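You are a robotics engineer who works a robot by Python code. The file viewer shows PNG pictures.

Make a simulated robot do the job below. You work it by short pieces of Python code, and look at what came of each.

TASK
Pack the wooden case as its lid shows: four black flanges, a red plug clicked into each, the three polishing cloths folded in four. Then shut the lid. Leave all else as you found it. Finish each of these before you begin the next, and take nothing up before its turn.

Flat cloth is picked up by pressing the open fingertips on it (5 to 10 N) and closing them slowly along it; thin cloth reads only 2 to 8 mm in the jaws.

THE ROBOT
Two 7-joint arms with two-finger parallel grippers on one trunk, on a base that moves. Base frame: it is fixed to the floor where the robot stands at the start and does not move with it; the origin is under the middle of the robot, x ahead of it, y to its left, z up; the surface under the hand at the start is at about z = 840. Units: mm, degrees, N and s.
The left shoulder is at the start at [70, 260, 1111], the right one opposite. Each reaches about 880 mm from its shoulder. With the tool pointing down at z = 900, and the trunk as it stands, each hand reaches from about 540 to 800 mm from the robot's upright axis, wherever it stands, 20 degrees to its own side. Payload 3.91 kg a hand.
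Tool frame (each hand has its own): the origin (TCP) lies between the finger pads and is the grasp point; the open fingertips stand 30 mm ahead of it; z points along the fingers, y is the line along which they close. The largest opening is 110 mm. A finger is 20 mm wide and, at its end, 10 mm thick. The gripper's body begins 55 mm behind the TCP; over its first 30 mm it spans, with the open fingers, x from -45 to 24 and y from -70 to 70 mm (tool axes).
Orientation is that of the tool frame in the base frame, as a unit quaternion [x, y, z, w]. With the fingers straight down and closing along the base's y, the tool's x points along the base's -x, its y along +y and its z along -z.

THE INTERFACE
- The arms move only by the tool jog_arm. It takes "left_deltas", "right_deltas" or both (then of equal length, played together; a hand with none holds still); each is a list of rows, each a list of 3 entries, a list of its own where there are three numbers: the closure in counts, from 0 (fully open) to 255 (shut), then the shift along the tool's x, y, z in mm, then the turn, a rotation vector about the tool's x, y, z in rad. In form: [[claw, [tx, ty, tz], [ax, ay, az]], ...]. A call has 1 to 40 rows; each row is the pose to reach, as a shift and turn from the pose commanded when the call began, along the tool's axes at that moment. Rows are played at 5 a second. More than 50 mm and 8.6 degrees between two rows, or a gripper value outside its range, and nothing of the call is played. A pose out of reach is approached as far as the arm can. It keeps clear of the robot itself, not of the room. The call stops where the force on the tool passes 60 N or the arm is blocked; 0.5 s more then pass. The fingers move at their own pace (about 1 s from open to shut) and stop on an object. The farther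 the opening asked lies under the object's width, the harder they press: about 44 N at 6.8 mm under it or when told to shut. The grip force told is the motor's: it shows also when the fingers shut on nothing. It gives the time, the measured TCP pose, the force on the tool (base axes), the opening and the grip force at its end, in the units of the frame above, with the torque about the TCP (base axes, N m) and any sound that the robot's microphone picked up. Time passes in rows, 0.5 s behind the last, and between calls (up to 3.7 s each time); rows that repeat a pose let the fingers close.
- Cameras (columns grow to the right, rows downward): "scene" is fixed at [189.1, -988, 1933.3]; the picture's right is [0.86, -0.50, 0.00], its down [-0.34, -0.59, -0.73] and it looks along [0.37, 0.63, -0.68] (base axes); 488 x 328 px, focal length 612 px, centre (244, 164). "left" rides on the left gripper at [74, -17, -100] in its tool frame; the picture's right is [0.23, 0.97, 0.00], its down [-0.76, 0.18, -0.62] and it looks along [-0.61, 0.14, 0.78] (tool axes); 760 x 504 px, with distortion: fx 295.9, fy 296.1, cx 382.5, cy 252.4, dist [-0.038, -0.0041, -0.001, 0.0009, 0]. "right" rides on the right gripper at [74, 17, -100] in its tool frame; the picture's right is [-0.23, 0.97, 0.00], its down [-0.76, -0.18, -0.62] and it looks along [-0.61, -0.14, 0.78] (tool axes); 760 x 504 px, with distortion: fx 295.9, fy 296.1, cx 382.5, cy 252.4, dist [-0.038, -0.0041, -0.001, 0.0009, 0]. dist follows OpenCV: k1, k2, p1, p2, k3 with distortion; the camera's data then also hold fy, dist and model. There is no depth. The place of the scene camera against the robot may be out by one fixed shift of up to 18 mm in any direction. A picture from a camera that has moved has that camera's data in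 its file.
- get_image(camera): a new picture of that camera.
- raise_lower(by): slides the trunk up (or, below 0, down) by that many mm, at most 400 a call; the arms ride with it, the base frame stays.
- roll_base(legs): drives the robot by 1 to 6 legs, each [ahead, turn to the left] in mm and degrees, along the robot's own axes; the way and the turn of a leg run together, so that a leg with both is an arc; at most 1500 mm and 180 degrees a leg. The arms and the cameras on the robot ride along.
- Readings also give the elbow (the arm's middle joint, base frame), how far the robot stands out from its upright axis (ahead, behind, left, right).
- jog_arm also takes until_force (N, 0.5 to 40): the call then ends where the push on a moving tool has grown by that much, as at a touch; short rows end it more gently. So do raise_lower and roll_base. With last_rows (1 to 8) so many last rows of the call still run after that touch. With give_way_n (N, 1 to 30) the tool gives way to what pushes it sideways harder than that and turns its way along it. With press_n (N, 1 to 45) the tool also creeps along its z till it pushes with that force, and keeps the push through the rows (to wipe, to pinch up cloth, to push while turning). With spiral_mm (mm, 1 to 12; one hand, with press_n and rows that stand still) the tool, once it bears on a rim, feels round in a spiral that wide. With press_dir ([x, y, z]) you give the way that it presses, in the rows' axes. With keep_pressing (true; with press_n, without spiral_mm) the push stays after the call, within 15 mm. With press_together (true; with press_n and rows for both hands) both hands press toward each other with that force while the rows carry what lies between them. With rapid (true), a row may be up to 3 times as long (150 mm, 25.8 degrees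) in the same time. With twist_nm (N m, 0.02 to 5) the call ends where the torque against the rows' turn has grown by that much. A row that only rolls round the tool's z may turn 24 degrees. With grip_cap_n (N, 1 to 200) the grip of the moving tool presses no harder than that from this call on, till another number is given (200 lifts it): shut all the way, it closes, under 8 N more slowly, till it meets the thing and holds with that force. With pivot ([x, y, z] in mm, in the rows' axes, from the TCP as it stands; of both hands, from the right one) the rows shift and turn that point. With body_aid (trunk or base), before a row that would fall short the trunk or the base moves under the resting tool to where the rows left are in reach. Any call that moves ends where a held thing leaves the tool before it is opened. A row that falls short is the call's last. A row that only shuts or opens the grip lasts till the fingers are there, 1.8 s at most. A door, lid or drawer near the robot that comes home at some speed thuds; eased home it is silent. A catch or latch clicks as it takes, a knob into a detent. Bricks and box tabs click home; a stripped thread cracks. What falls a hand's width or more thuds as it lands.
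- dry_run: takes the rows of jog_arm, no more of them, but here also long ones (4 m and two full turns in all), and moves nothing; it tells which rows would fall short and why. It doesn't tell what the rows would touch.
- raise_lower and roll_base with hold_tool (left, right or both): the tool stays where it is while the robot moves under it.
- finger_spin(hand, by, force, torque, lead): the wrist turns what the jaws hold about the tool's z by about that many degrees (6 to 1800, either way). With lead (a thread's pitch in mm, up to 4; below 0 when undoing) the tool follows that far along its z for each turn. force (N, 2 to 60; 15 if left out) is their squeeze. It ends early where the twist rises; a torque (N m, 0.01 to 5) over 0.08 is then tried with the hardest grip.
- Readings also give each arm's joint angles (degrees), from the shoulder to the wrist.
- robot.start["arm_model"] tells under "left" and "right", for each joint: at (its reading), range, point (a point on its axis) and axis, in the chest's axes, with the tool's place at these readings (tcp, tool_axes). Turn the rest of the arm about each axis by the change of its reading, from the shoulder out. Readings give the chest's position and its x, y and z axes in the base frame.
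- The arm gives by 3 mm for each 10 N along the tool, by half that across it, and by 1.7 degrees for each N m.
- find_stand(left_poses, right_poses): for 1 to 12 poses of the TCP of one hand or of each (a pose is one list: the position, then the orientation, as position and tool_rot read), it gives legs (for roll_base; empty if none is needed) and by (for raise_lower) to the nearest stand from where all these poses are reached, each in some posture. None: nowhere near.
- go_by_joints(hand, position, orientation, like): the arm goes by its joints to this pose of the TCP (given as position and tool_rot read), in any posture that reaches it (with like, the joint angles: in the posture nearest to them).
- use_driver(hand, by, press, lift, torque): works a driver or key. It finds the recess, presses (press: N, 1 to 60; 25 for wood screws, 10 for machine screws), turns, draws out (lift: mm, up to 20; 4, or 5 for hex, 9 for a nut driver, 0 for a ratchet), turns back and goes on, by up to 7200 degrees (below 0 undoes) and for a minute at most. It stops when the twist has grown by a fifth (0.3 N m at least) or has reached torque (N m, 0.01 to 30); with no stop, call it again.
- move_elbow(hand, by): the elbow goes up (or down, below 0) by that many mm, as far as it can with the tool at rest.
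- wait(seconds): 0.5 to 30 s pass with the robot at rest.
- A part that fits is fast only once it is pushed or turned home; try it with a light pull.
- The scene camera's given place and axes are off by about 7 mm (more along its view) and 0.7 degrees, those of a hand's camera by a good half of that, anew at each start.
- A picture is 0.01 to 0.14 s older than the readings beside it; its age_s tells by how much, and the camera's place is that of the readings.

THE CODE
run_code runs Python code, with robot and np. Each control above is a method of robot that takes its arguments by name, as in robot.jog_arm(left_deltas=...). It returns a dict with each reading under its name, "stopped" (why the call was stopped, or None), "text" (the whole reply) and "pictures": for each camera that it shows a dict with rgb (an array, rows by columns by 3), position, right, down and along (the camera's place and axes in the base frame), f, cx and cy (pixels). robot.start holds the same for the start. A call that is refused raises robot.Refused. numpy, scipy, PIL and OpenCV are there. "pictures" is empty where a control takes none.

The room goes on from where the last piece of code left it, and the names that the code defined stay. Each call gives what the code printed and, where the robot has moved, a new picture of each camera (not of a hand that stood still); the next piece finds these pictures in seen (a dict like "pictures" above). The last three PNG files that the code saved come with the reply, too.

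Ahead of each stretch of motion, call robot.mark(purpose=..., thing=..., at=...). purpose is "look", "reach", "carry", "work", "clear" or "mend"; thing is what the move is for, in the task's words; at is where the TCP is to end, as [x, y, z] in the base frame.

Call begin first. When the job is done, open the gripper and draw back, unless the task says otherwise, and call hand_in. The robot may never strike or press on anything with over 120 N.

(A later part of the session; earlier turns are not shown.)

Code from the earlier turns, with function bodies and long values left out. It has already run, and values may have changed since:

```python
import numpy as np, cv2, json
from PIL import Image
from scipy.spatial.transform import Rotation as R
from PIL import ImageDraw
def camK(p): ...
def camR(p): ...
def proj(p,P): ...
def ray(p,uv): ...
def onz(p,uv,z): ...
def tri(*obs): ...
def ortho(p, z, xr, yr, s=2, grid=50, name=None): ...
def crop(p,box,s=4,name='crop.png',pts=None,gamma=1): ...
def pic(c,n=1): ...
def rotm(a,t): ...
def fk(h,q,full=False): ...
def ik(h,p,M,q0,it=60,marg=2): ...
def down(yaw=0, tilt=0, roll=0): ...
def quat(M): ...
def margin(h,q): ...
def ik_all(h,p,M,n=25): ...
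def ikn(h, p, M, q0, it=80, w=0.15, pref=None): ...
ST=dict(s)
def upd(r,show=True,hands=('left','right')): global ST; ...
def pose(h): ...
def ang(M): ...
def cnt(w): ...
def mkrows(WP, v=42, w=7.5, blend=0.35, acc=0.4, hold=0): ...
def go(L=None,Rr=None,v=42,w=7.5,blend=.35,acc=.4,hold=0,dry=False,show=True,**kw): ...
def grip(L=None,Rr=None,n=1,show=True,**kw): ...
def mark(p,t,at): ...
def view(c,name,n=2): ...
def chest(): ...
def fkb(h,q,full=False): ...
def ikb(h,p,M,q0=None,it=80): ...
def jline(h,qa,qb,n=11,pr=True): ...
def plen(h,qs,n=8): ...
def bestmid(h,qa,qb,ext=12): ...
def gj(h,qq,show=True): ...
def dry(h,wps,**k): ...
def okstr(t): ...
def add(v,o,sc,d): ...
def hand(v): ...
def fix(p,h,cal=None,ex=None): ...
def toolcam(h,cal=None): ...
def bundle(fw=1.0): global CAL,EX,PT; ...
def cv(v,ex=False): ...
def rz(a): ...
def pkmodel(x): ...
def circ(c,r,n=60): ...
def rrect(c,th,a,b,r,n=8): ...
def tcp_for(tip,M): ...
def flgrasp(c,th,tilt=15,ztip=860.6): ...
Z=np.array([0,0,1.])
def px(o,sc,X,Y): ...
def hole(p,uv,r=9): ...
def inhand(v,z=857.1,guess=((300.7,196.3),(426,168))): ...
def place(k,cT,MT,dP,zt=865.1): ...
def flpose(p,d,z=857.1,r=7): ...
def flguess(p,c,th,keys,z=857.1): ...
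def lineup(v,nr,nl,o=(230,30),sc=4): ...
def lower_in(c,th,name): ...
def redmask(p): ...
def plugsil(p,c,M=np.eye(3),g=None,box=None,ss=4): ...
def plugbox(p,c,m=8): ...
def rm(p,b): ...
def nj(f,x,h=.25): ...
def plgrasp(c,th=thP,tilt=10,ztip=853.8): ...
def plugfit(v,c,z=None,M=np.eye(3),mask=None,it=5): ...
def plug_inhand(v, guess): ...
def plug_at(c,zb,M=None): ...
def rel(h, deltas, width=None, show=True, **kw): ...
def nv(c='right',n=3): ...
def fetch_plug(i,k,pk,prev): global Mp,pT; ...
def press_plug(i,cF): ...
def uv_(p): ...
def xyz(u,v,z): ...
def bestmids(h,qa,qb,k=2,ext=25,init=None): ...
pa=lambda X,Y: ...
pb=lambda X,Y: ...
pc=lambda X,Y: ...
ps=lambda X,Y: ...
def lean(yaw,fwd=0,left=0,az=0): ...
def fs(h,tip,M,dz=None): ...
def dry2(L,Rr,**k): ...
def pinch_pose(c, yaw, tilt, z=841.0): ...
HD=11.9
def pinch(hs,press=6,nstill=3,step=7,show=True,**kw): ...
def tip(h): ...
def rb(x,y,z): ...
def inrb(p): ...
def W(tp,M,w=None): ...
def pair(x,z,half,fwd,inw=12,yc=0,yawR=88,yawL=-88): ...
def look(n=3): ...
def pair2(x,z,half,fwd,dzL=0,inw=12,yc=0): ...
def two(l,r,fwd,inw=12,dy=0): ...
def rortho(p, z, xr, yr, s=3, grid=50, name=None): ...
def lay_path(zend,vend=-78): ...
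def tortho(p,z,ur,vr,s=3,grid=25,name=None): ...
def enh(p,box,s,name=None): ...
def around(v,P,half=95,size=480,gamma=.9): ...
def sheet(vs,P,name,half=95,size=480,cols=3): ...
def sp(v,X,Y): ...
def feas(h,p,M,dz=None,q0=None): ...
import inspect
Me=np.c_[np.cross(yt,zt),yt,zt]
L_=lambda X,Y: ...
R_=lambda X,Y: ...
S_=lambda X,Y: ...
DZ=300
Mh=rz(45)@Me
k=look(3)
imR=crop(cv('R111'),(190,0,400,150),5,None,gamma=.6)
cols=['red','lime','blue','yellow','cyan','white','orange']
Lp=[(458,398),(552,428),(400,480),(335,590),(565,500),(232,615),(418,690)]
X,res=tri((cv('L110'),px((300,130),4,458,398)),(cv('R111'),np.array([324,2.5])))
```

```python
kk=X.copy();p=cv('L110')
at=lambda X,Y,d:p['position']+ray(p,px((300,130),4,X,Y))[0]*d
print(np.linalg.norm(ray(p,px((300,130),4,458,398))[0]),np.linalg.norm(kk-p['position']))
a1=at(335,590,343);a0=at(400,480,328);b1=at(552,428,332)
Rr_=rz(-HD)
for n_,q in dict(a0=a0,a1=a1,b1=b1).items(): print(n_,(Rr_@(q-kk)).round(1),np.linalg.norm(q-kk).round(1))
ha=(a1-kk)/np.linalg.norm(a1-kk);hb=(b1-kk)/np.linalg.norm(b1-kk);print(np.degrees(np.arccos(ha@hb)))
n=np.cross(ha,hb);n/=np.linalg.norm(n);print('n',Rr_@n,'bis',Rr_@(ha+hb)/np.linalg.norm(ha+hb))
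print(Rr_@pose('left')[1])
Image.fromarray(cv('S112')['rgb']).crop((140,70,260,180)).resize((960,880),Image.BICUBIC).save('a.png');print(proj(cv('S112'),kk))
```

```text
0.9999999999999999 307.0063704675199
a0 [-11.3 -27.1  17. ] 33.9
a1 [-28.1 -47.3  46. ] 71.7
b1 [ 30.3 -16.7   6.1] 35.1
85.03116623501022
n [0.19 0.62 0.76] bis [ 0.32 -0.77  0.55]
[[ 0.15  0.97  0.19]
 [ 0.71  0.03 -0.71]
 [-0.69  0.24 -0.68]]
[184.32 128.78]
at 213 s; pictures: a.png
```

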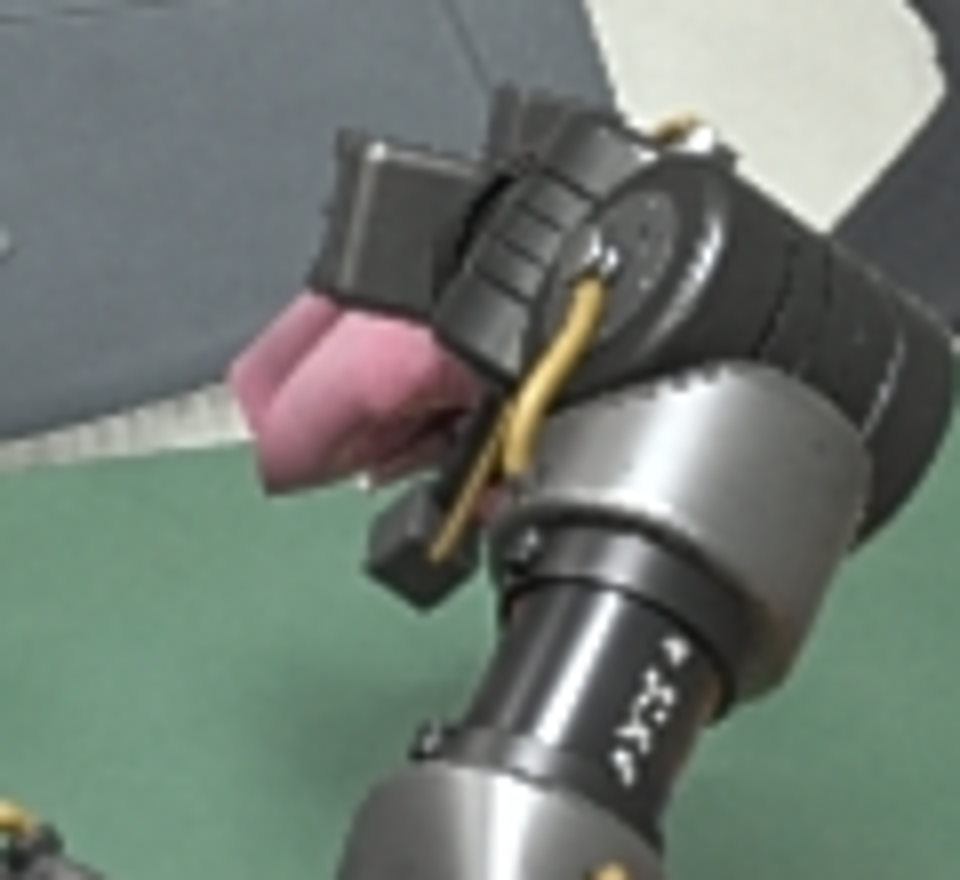

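```python
a0=at(400,480,319);ha=(a1-kk)/np.linalg.norm(a1-kk)+(a0-kk)/np.linalg.norm(a0-kk);ha/=np.linalg.norm(ha);b1=at(552,428,330);hb=(b1-kk)/np.linalg.norm(b1-kk)
n=np.cross(ha,hb);n/=np.linalg.norm(n);print(Rr_@ha,Rr_@hb,Rr_@n)
def frame(z,y):
    z=np.array(z,float)/np.linalg.norm(z);y=np.array(y,float)-z*(z@y);y/=np.linalg.norm(y);return np.c_[np.cross(y,z),y,z]
tk=kk+21*hb+11*ha
for zr in ([.85,-.47,-.2],[.8,-.55,-.25],[.85,-.4,-.35],[.7,-.65,-.3]):
    Mk=frame(rz(HD)@np.array(zr),n)
    print(zr,np.degrees(np.arcsin(Mk[:,2]@n)).round(),fs('left',tk,Mk,300),dry('left',[W(tk-60*hb,Mk,44),W(tk,Mk,44)]))
print(inrb(tk))
```

```text
[-0.43 -0.65  0.63] [ 0.88 -0.44  0.19] [0.15 0.63 0.76]
[0.85, -0.47, -0.2] -19.0 m 34 [23, 11, -56, 75, 16, -11, -21] [11] every row is in reach
[0.8, -0.55, -0.25] -24.0 m 34 [22, 11, -47, 76, 2, -11, -24] [11] every row is in reach
[0.85, -0.4, -0.35] -23.0 m 34 [26, 11, -59, 80, 16, -27, -16] [11] every row is in reach
[0.7, -0.65, -0.3] -32.0 m 32 [22, 9, -35, 75, -17, -11, -29] [10] every row is in reach
[647.05  -1.3  960.05]
at 213 s; pictures: scene
```

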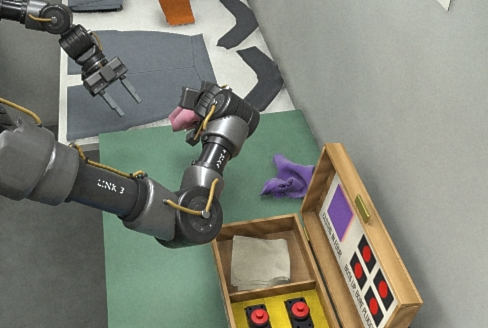

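```python
S2=lambda X,Y:(cv('S112'),px((140,70),8,X,Y));L2=lambda X,Y:(cv('L110'),px((300,130),4,X,Y))
Mk=frame(rz(HD)@np.array([.8,-.55,-.22]),n)
for o in ((S2(268,490),L2(232,615)),(S2(228,375),L2(310,668)),(S2(268,490),L2(192,690)),(S2(228,375),L2(232,615))):
    X,res=tri(*o);print(inrb(X).round(),res,'in tool (from tips)',(Mk.T@(X-tk)).round())
```

```text
[573. -23. 999.] [0.8, 0.8] in tool (from tips) [-63. -19. -56.]
[ 588.   15. 1013.] [0.3, 0.3] in tool (from tips) [-40.  16. -68.]
[ 561.  -43. 1020.] [2.1, 2.1] in tool (from tips) [-94. -19. -59.]
[ 579.   14. 1006.] [11.3, 11.3] in tool (from tips) [-40.   6. -73.]
at 213 s; pictures: none, as the robot has not moved
```

```python
mark('reach','pink polishing cloth',tcp_for(tk,Mk))
go(L=[W(tk-75*hb+25*Mk[:,0],Mk,44),W(tk-42*hb,Mk,44)],v=[40,25])
print(inrb(ST['left_elbow']))
k=look(3)
sheet(k,kk,'a.png',half=70,size=500)
```

```text
t 215.2 stopped: None ["left joints allow a turn about the tool's z of: [200.0, -230.0]"] chest [65.1, 6.4, 1410.4]
  left [631.2, 160.7, 958.6] ypr [-101.5, 40.1, 73.0] F [0.0, 0.0, 0.2] T [0.0, 0.04, 0.02] w 43.5 g 0.1 q [28, 21, -73, 82, 21, -12, -10]
[ 251.25  367.59 1095.  ]
['L113', 'R114', 'S115']
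at 215 s; pictures: scene, left, a.png
```

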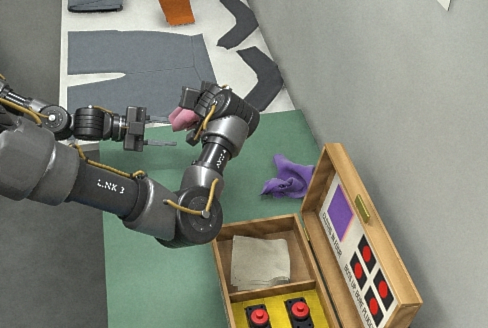

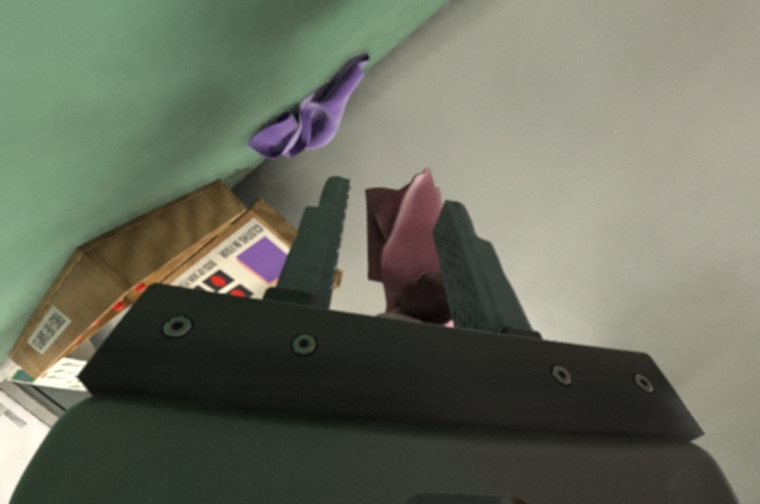

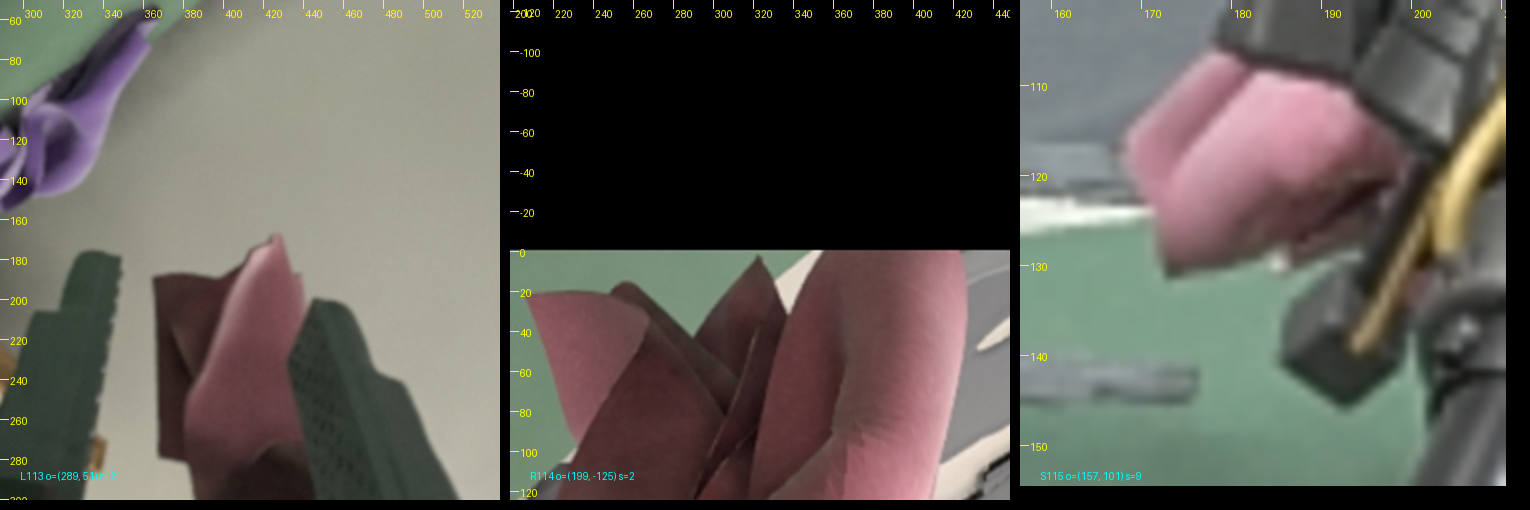

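```python
p=cv('L113');pts=np.array([kk,kk+20*ha,kk+40*ha,kk+20*hb,kk+35*hb])
crop(p,(350,150,470,290),7,'a.png',pts=proj(p,pts),gamma=.7);print(proj(p,pts).round(1))
crop(cv('L110'),(375,215,455,300),10,'b.png',pts=proj(cv('L110'),pts),gamma=.7)
```

```text
[[414.7 176.9]
 [402.8 211.1]
 [392.3 241.5]
 [423.3 171.6]
 [428.6 168.3]]
at 215 s; pictures: a.png, b.png
```

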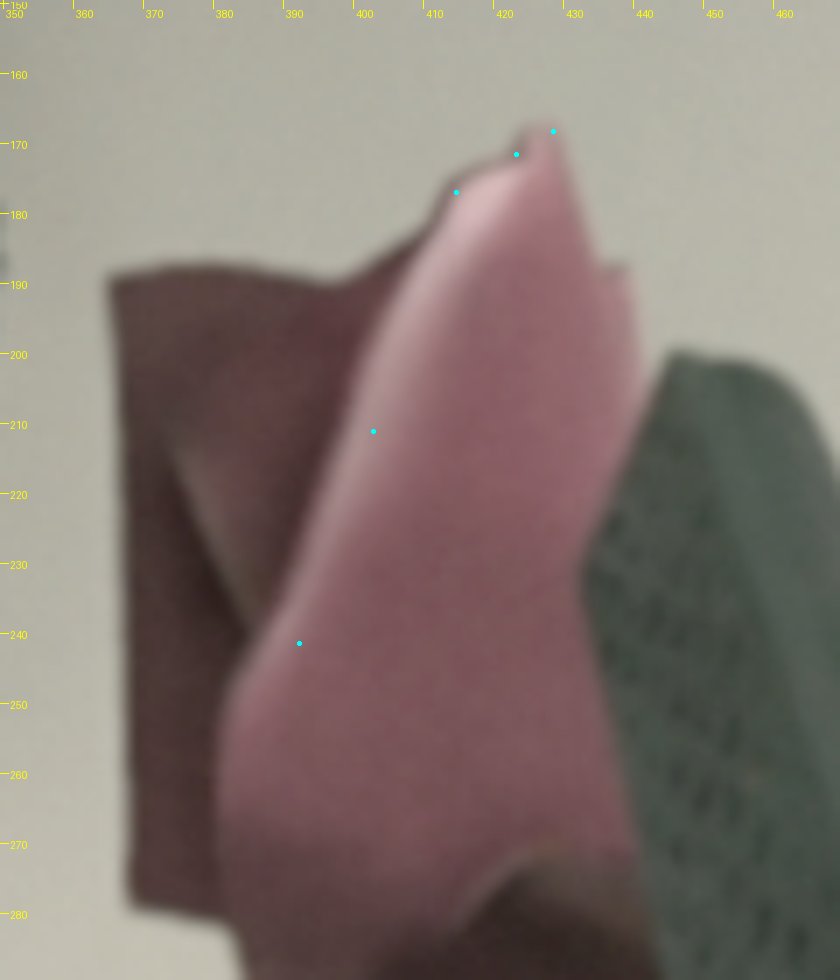

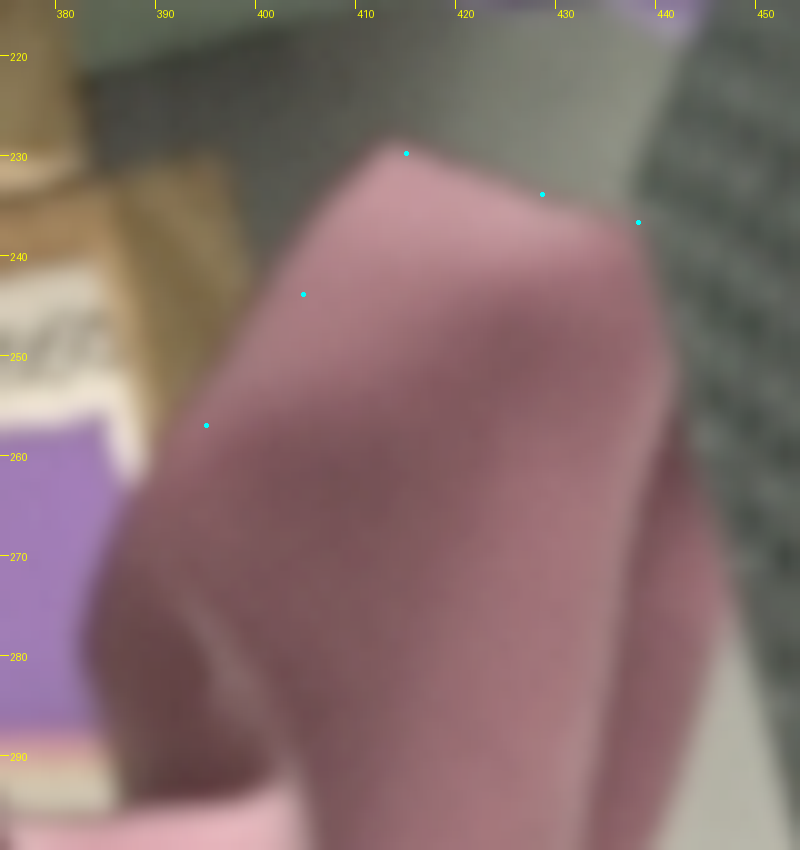

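```python
tk2=tk-3*Mk[:,1]+1*Mk[:,2]
mark('reach','pink polishing cloth',tcp_for(tk2,Mk))
go(L=[W(tk2,Mk,38)],v=16)
grip(L=0,n=1)
k=look(3)
sheet(k,kk,'a.png',half=70,size=500)
```

```text
t 217.3 stopped: None ["left joints allow a turn about the tool's z of: [210.0, -200.0]"] chest [65.3, 6.6, 1410.4]
  left [671.2, 148.3, 964.5] ypr [-101.4, 40.1, 73.0] F [-0.1, -0.2, 0.1] T [0.0, 0.03, 0.05] w 37.5 g 0.1 q [32, 16, -71, 74, 18, -11, -8]
t 218.3 stopped: None ["left joints allow a turn about the tool's z of: [210.0, -200.0]"] chest [65.3, 6.6, 1410.4]
  left [671.6, 148.4, 964.3] ypr [-101.7, 40.2, 73.3] F [-0.1, -0.3, 0.3] T [0.02, 0.05, 0.06] w 1.9 g 43.8 q [32, 16, -71, 74, 18, -10, -8]
['L116', 'R117', 'S118']
at 219 s; pictures: scene, left, a.png
```

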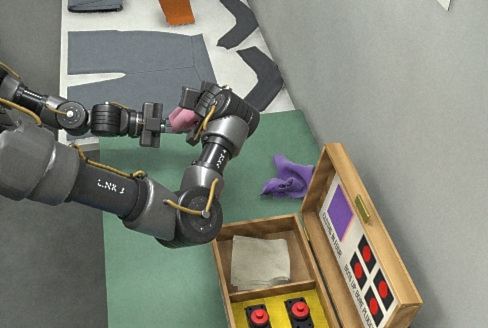

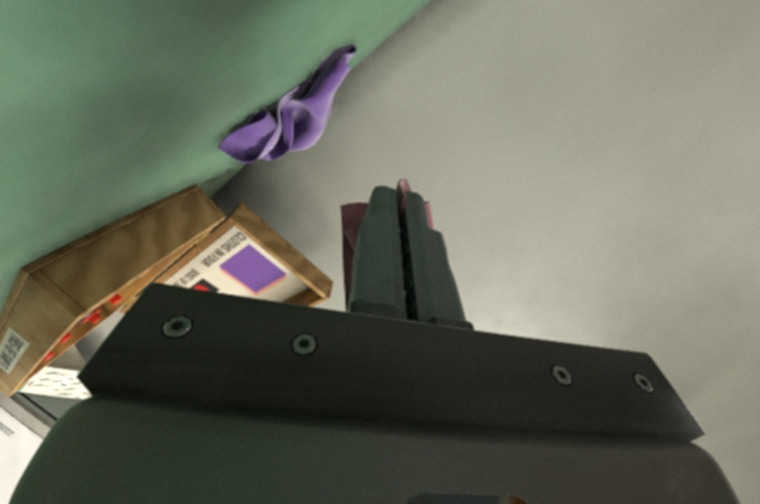

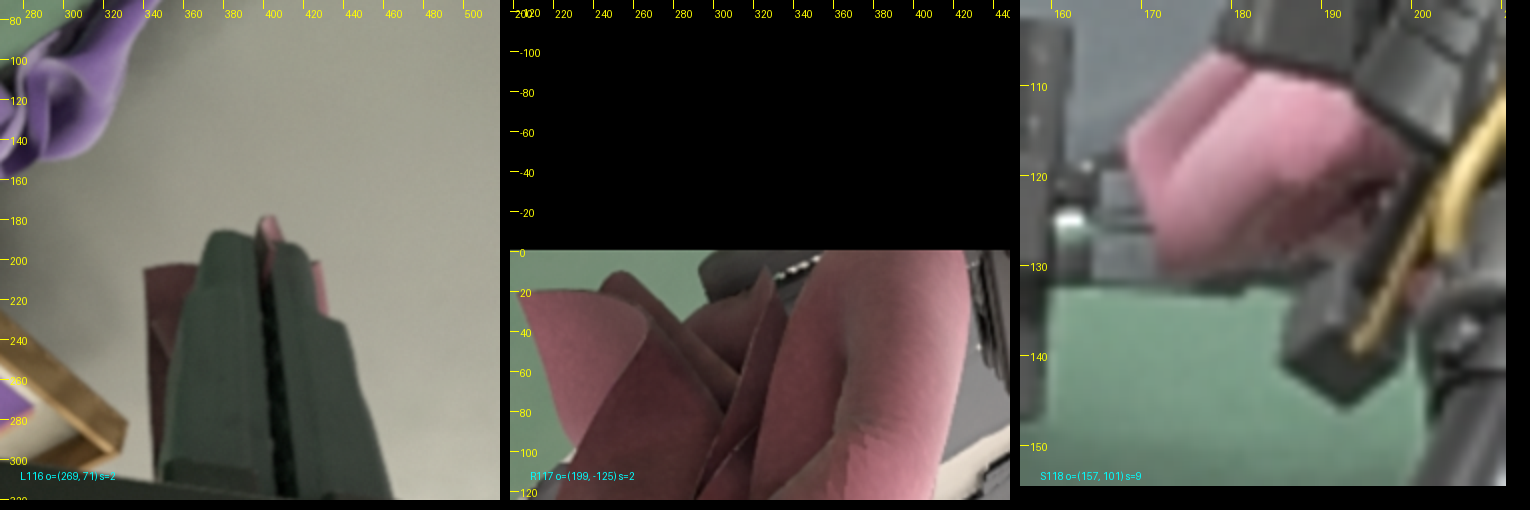

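```python
def slerp(A,B,f): return A@R.from_rotvec(f*R.from_matrix(A.T@B).as_rotvec()).as_matrix()
MLh=lean(-88+HD,58,-12,HD);MRc=lean(88+HD,25,50,HD)
Lw=[W(rb(635,65,1020),slerp(Mk,MLh,.5)),W(rb(628,78,1075),slerp(Mk,MLh,.8)),W(rb(610,50,1200),MLh)]
Rw=[W(rb(630,-50,1090),Mh,0),W(rb(628,-54,1090),Mh,30),W(rb(600,-165,985),MRc,46)]
print(dry2(Lw,Rw,v=[36,24,36]));print(fs('left',rb(610,50,1200),MLh,300),fs('right',rb(600,-165,985),MRc,300))
```

```text
[15] every row is in reach
m 25 [32, 5, -33, 119, -16, -88, -41] short 34
at 219 s; pictures: scene
```

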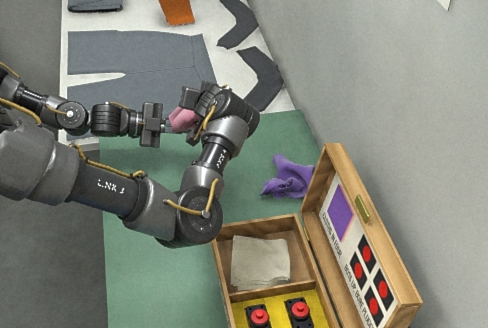

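```python
mark('carry','pink polishing cloth',Lw[-1][0])
go(L=Lw,Rr=Rw,v=[34,22,34],acc=.35)
upd(robot.wait(seconds=1.0),False)
k=look(1)
sheet(k,tip('left')-170*Z,'a.png',half=210,size=500)
```

```text
t 222.5 stopped: None ["left joints allow a turn about the tool's z of: [90.0, -260.0]", "right joints allow a turn about the tool's z of: [180.0, -220.0]"] chest [65.3, 6.6, 1411.0]
  left [626.1, 182.8, 1215.3] ypr [-87.4, 8.3, 58.3] F [-0.1, 0.0, -0.1] T [-0.05, 0.01, 0.05] w 1.9 g 44.0 q [30, -4, -17, 118, -53, -89, -22]
  right [683.6, -54.5, 1002.2] ypr [126.3, 45.4, -34.4] F [0.4, 0.3, -0.6] T [0.04, 0.03, 0.02] w 45.6 g 0.0 q [42, 37, -48, 76, -53, 6, 5]
['L119', 'R120', 'S121']
at 227 s; pictures: scene, right, left, a.png
```

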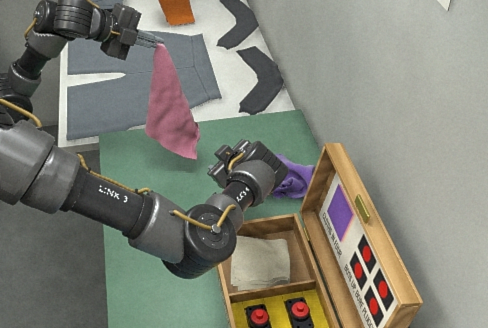

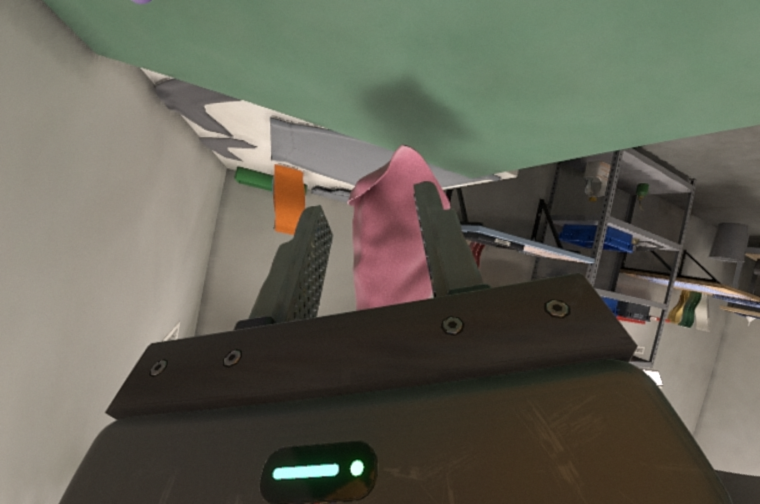

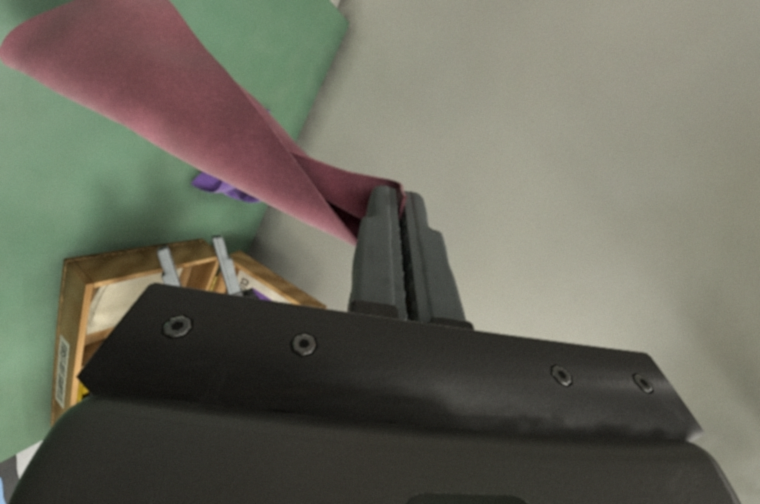

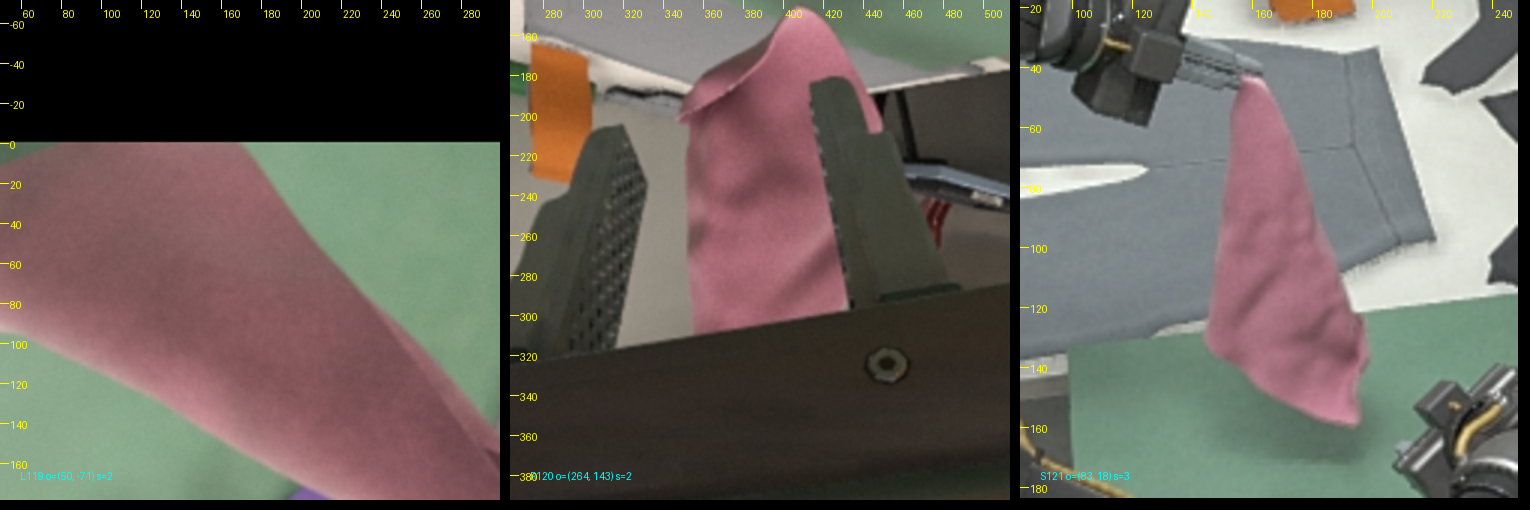

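```python
k=look(2)
crop(cv(k[0]),(0,0,440,270),3,'a.png',gamma=.75)
crop(cv(k[1]),(320,130,480,320),5,'b.png',gamma=.8)
crop(cv(k[2]),(125,30,225,170),7,'c.png',gamma=.8)
```

```text
['L122', 'R123', 'S124']
at 227 s; pictures: a.png, b.png, c.png
```

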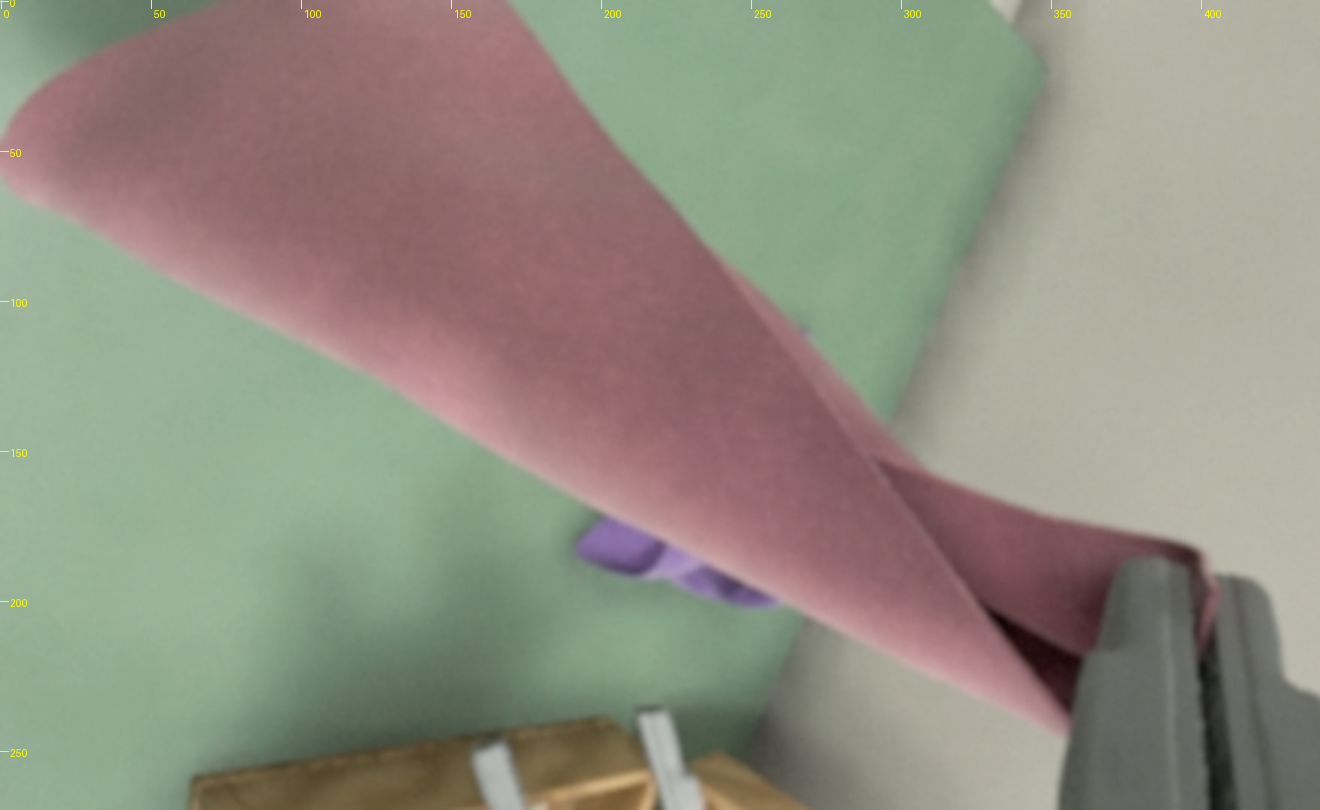

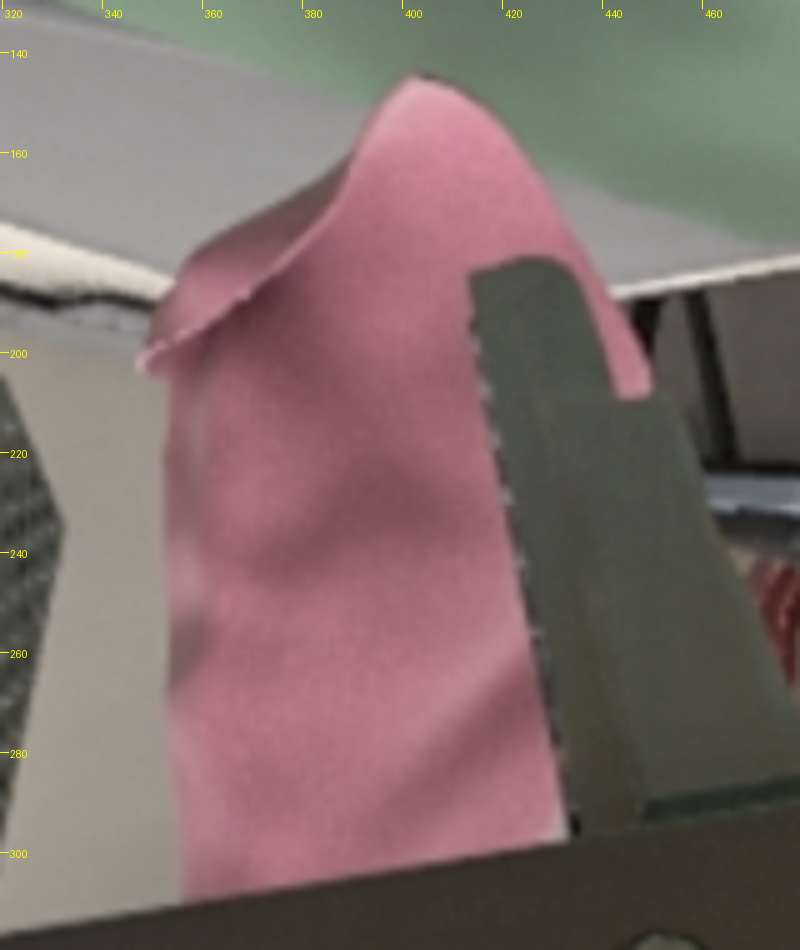

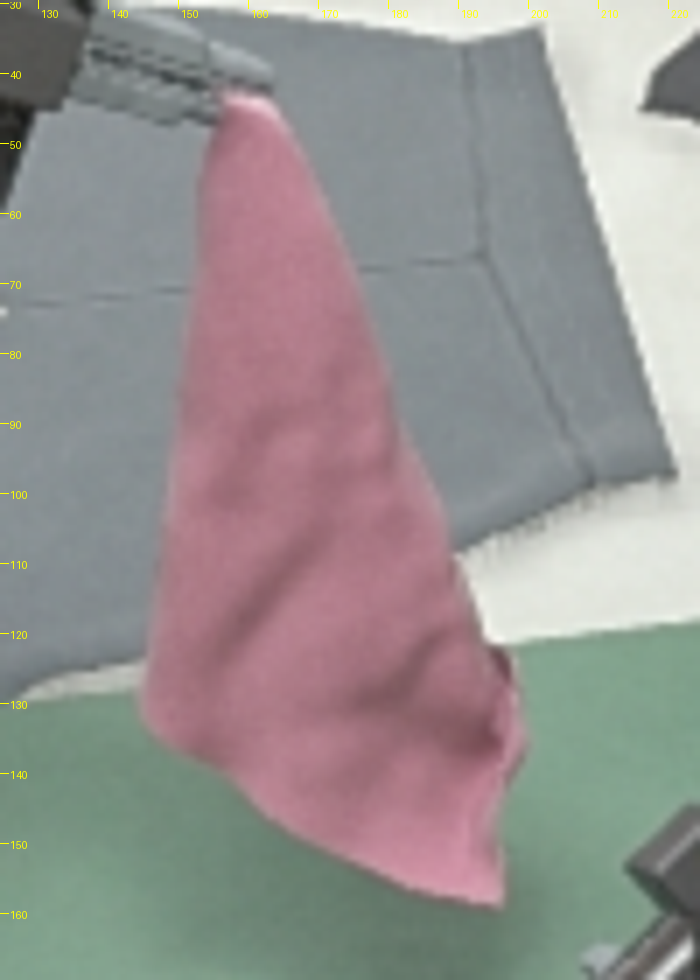

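```python
MLh2=lean(5+HD,58,0,HD);MRc2=down(HD+22,66)
Lw=[W(rb(690,55,1200),MLh2)];Rw=[W(rb(510,-45,985),MRc2,46)]
print(dry2(Lw,Rw,v=34));print(fs('left',rb(690,55,1200),MLh2,300),fs('right',rb(510,-45,985),MRc2,300))
```

```text
[15] every row is in reach
m 27 [51, 10, -56, 101, 13, -88, 49] m 28 [-6, 5, -33, 111, 12, -38, -2]
at 227 s; pictures: scene
```

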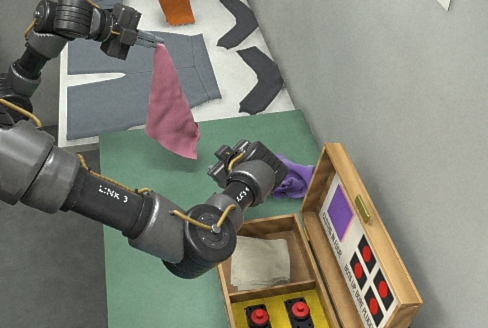

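```python
mark('reach','pink polishing cloth',Rw[-1][0])
go(L=Lw,Rr=Rw,v=34,acc=.35)
upd(robot.wait(seconds=.8),False)
print(inrb(ST['right_elbow']),inrb(ST['left_elbow']))
k=look(2)
sheet(k,tip('left')-190*Z,'a.png',half=170,size=500)
```

```text
t 230.5 stopped: None ["left joints allow a turn about the tool's z of: [300.0, -180.0]", "right joints allow a turn about the tool's z of: [120.0, -200.0]"] chest [65.2, 6.6, 1410.9]
  left [703.7, 198.2, 1216.5] ypr [21.2, 58.0, -8.0] F [0.0, 0.1, 0.0] T [0.03, 0.06, -0.04] w 1.9 g 44.2 q [50, 11, -52, 101, -7, -88, 64]
  right [550.6, 52.2, 996.8] ypr [35.0, 66.0, -1.1] F [0.0, 0.7, -1.9] T [0.09, -0.19, -0.08] w 45.6 g 0.1 q [-2, 9, -40, 111, 18, -38, 1]
[  77.03 -302.05 1034.  ] [ 372.11  306.1  1186.  ]
['L125', 'R126', 'S127']
at 232 s; pictures: scene, right, left, a.png
```

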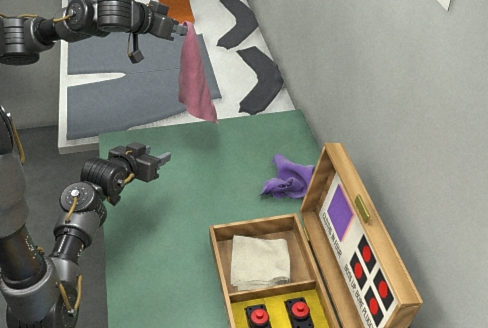

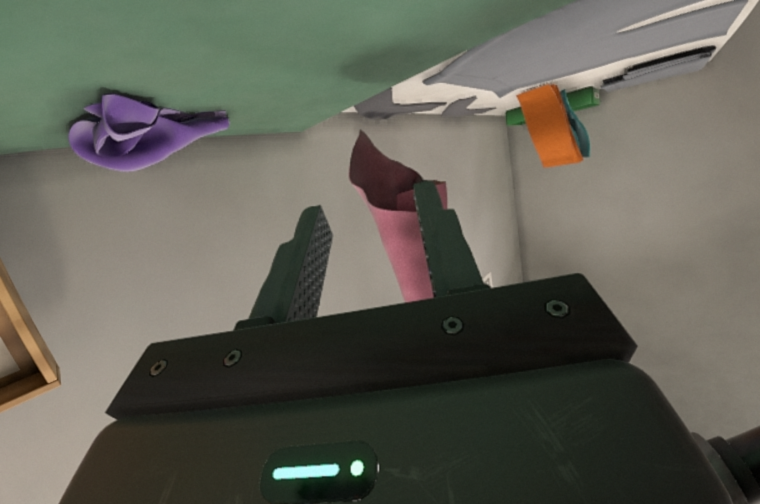

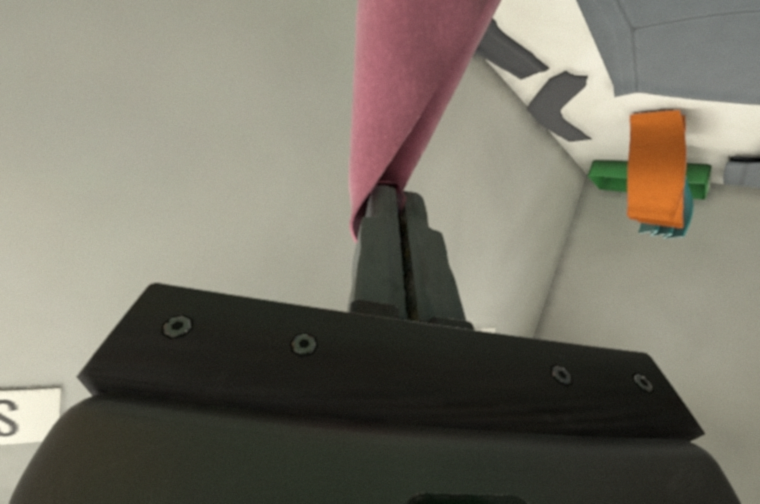

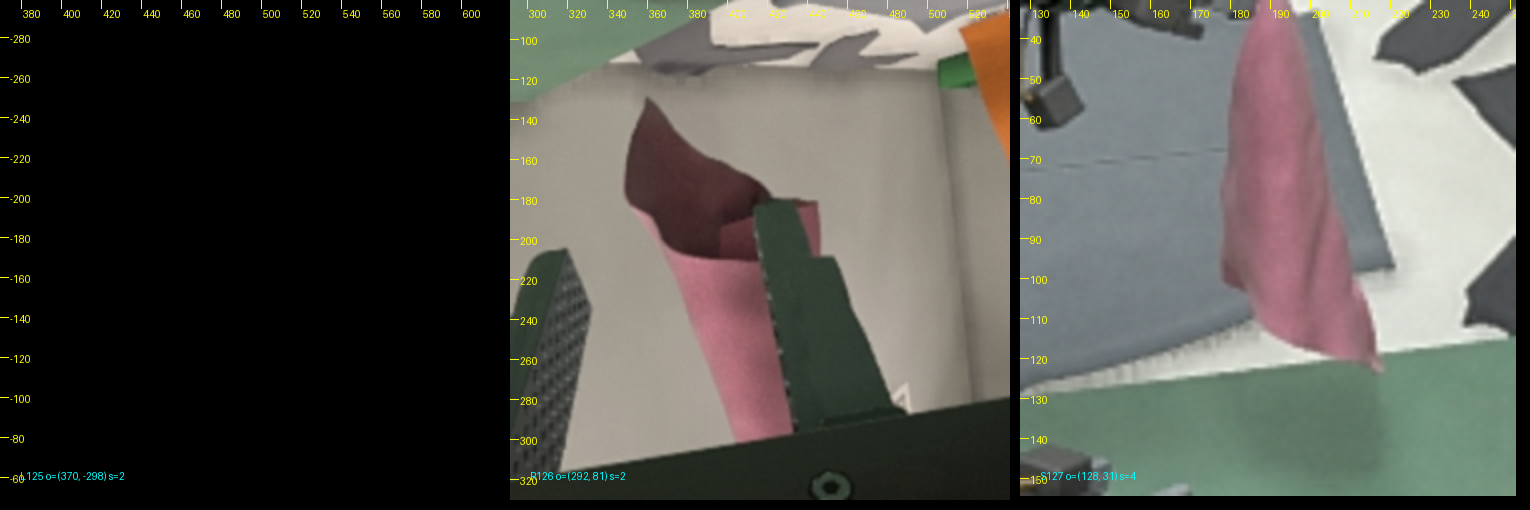

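```python
MLh3=lean(90+HD,60,0,HD)
Lw=[W(rb(690,55,1200),MLh3)]
print(dry('left',Lw))
mark('carry','pink polishing cloth',Lw[-1][0])
go(L=Lw,w=8.2,acc=.5)
upd(robot.wait(seconds=.8),False)
k=look(2)
sheet(k,tip('left')-190*Z,'a.png',half=170,size=500)
```

```text
[14] every row is in reach
t 235.1 stopped: None ["left joints allow a turn about the tool's z of: [360.0, -100.0]"] chest [65.2, 6.7, 1410.8]
  left [703.4, 197.4, 1215.2] ypr [102.1, 0.2, -59.8] F [0.0, -0.2, -0.1] T [0.03, 0.05, 0.0] w 1.9 g 44.4 q [53, 11, -65, 100, 35, -87, 120]
['L128', 'R129', 'S130']
at 239 s; pictures: scene, left, a.png
```

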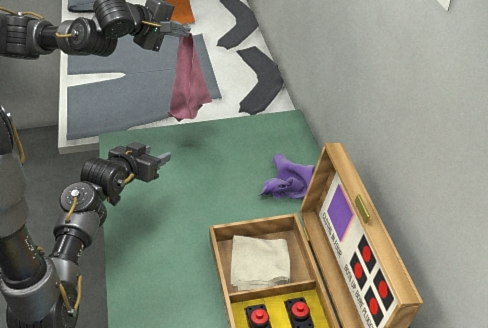

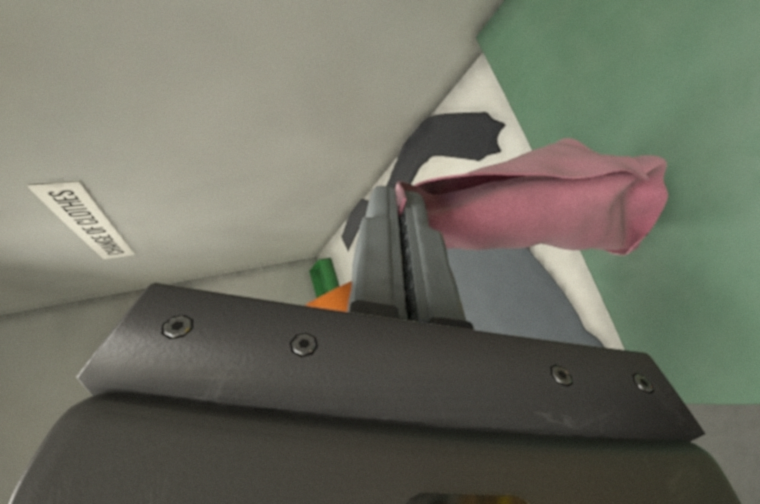

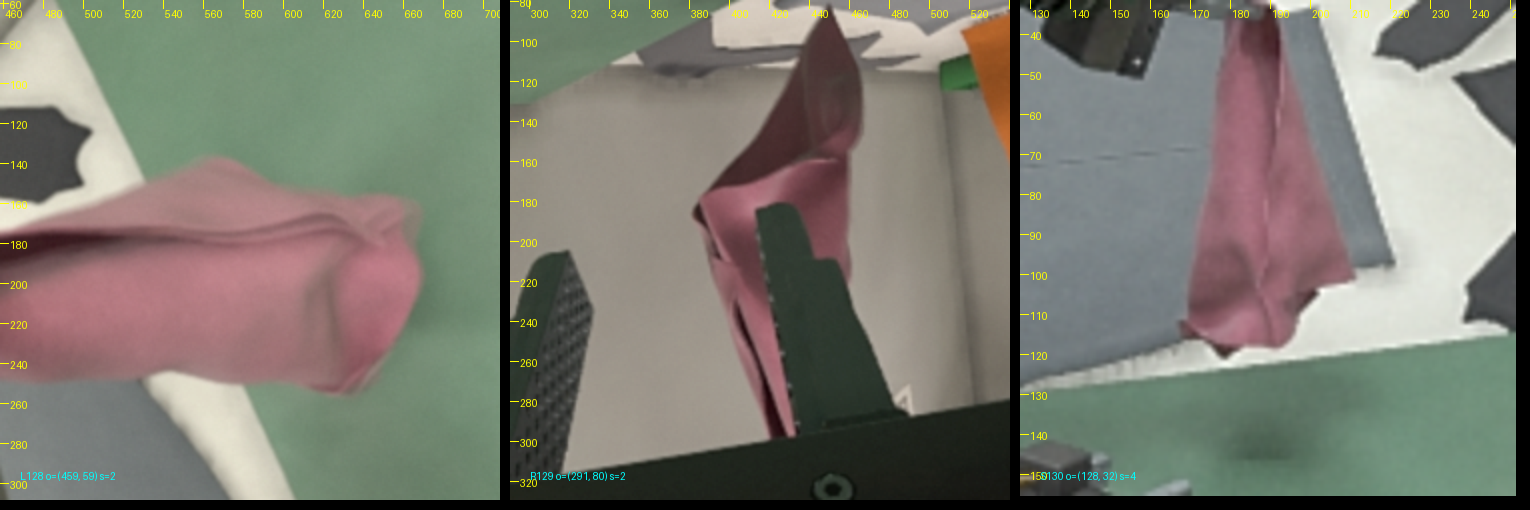

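```python
k=look(4)
crop(cv(k[0]),(390,120,690,270),5,'a.png',gamma=.9)
crop(cv(k[1]),(370,70,480,310),4,'b.png',gamma=.7)
enh(cv(k[2]),(160,25,220,128),9,'c.png')
```

```text
['L131', 'R132', 'S133']
at 239 s; pictures: a.png, b.png, c.png
```

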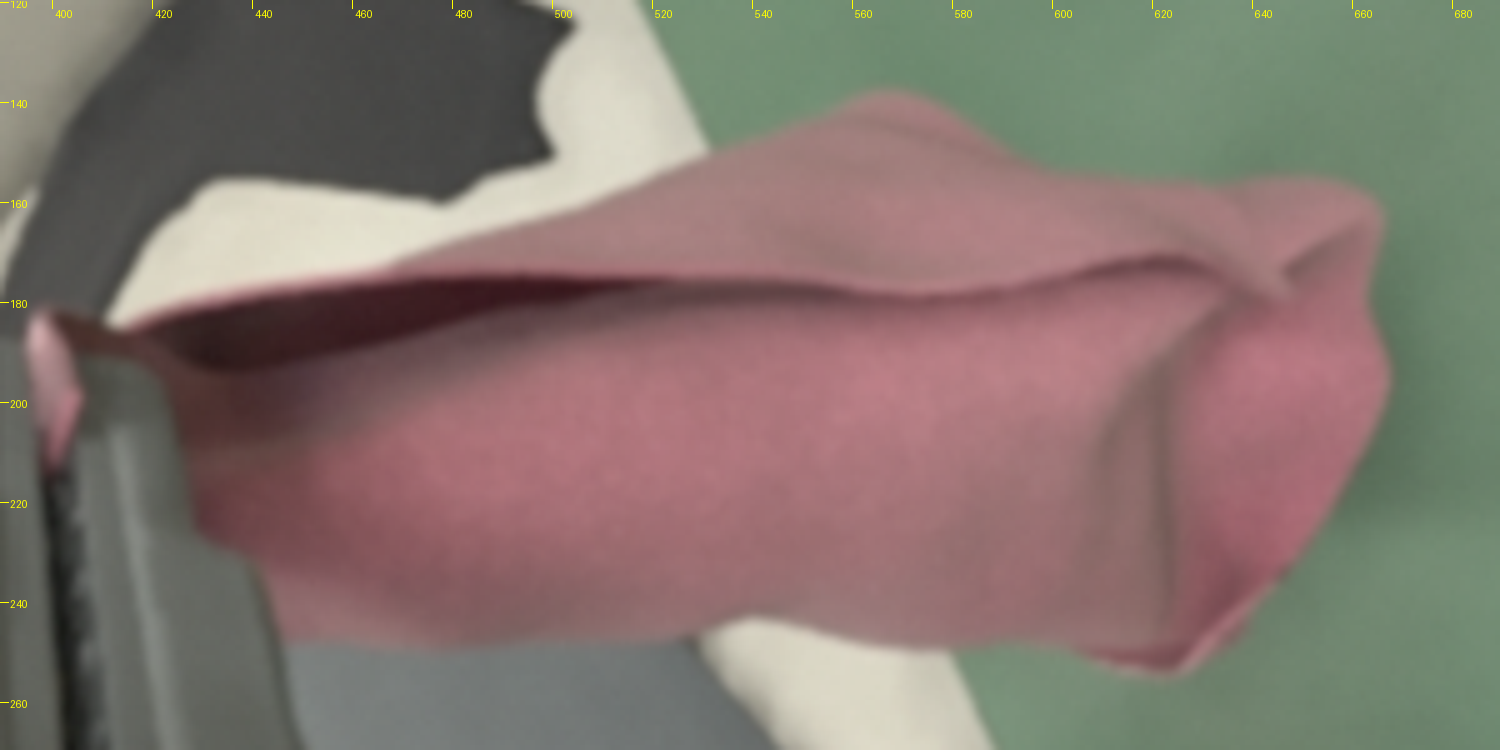

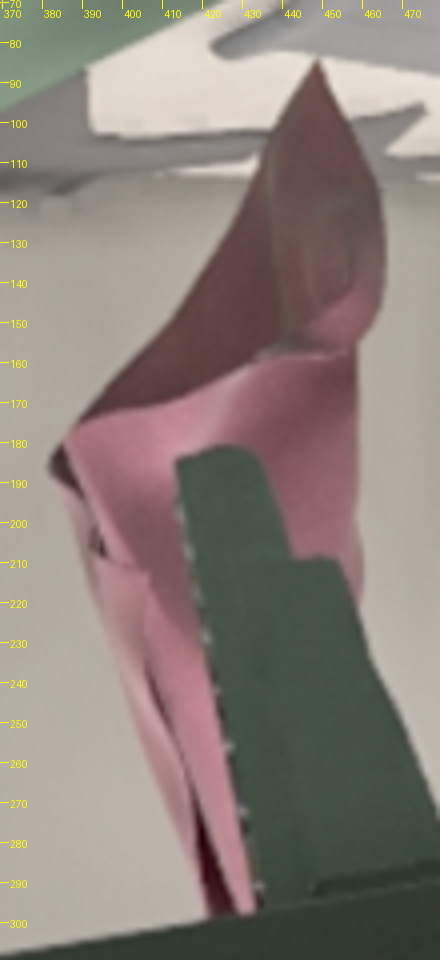

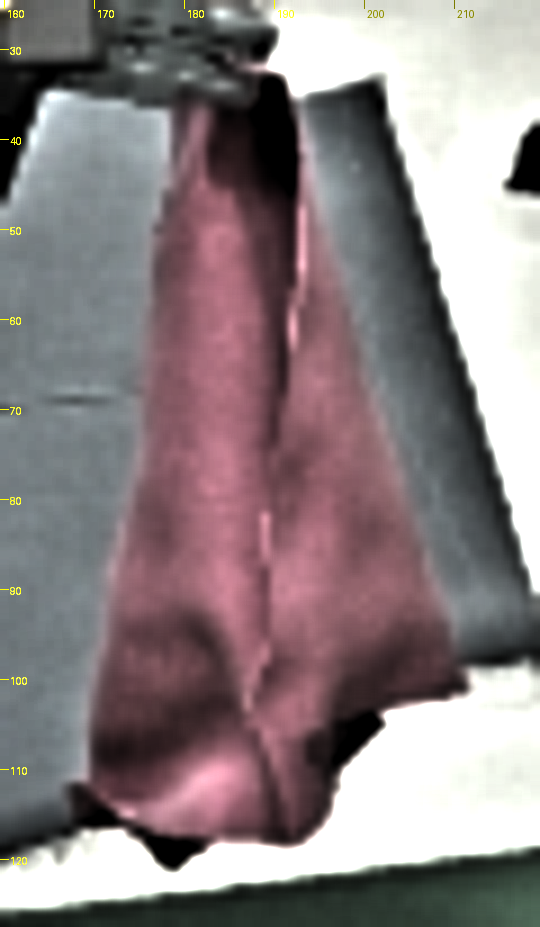

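```python
L_=lambda X,Y:(cv('L131'),px((390,120),5,X,Y));R_=lambda X,Y:(cv('R132'),px((370,70),4,X,Y));S_=lambda X,Y:(cv('S133'),px((160,25),9,X,Y))
tp=tip('left');print(inrb(tp))
def epi(src,pts,dst,name,dr=(150,420)):
    ims=[]
    cols=['red','lime','blue','yellow','cyan','white','orange','magenta']
    for key,box,s in dst:
        im=crop(cv(key),box,s,None,gamma=.75);d=ImageDraw.Draw(im)
        for i,(X,Y) in enumerate(pts):
            p,uv=src(X,Y);v=ray(p,uv)[0];ds=np.arange(dr[0],dr[1]+1,10);q=(proj(cv(key),p['position']+v*ds[:,None])-box[:2]+.5)*s;ok=~np.isnan(q[:,0])
            d.line([tuple(a) for a in q[ok]],fill=cols[i%8])
            for a,dd in zip(q[ok][::2],ds[ok][::2]): d.text(tuple(a),str(int(dd)),fill=cols[i%8])
        ims.append(im)
    o=Image.new('RGB',(sum(i.width+10 for i in ims),max(i.height for i in ims)));x=0
    for i in ims: o.paste(i,(x,0));x+=i.width+10
    o.save(name)
epi(L_,[(1285,295),(1382,210),(1390,380),(1180,672),(890,92),(1170,258)],[('R132',(360,70,480,260),5),('S133',(160,65,220,128),14)],'a.png',dr=(260,420))
```

```text
[ 689.73   54.6  1200.02]
at 239 s; pictures: a.png
```

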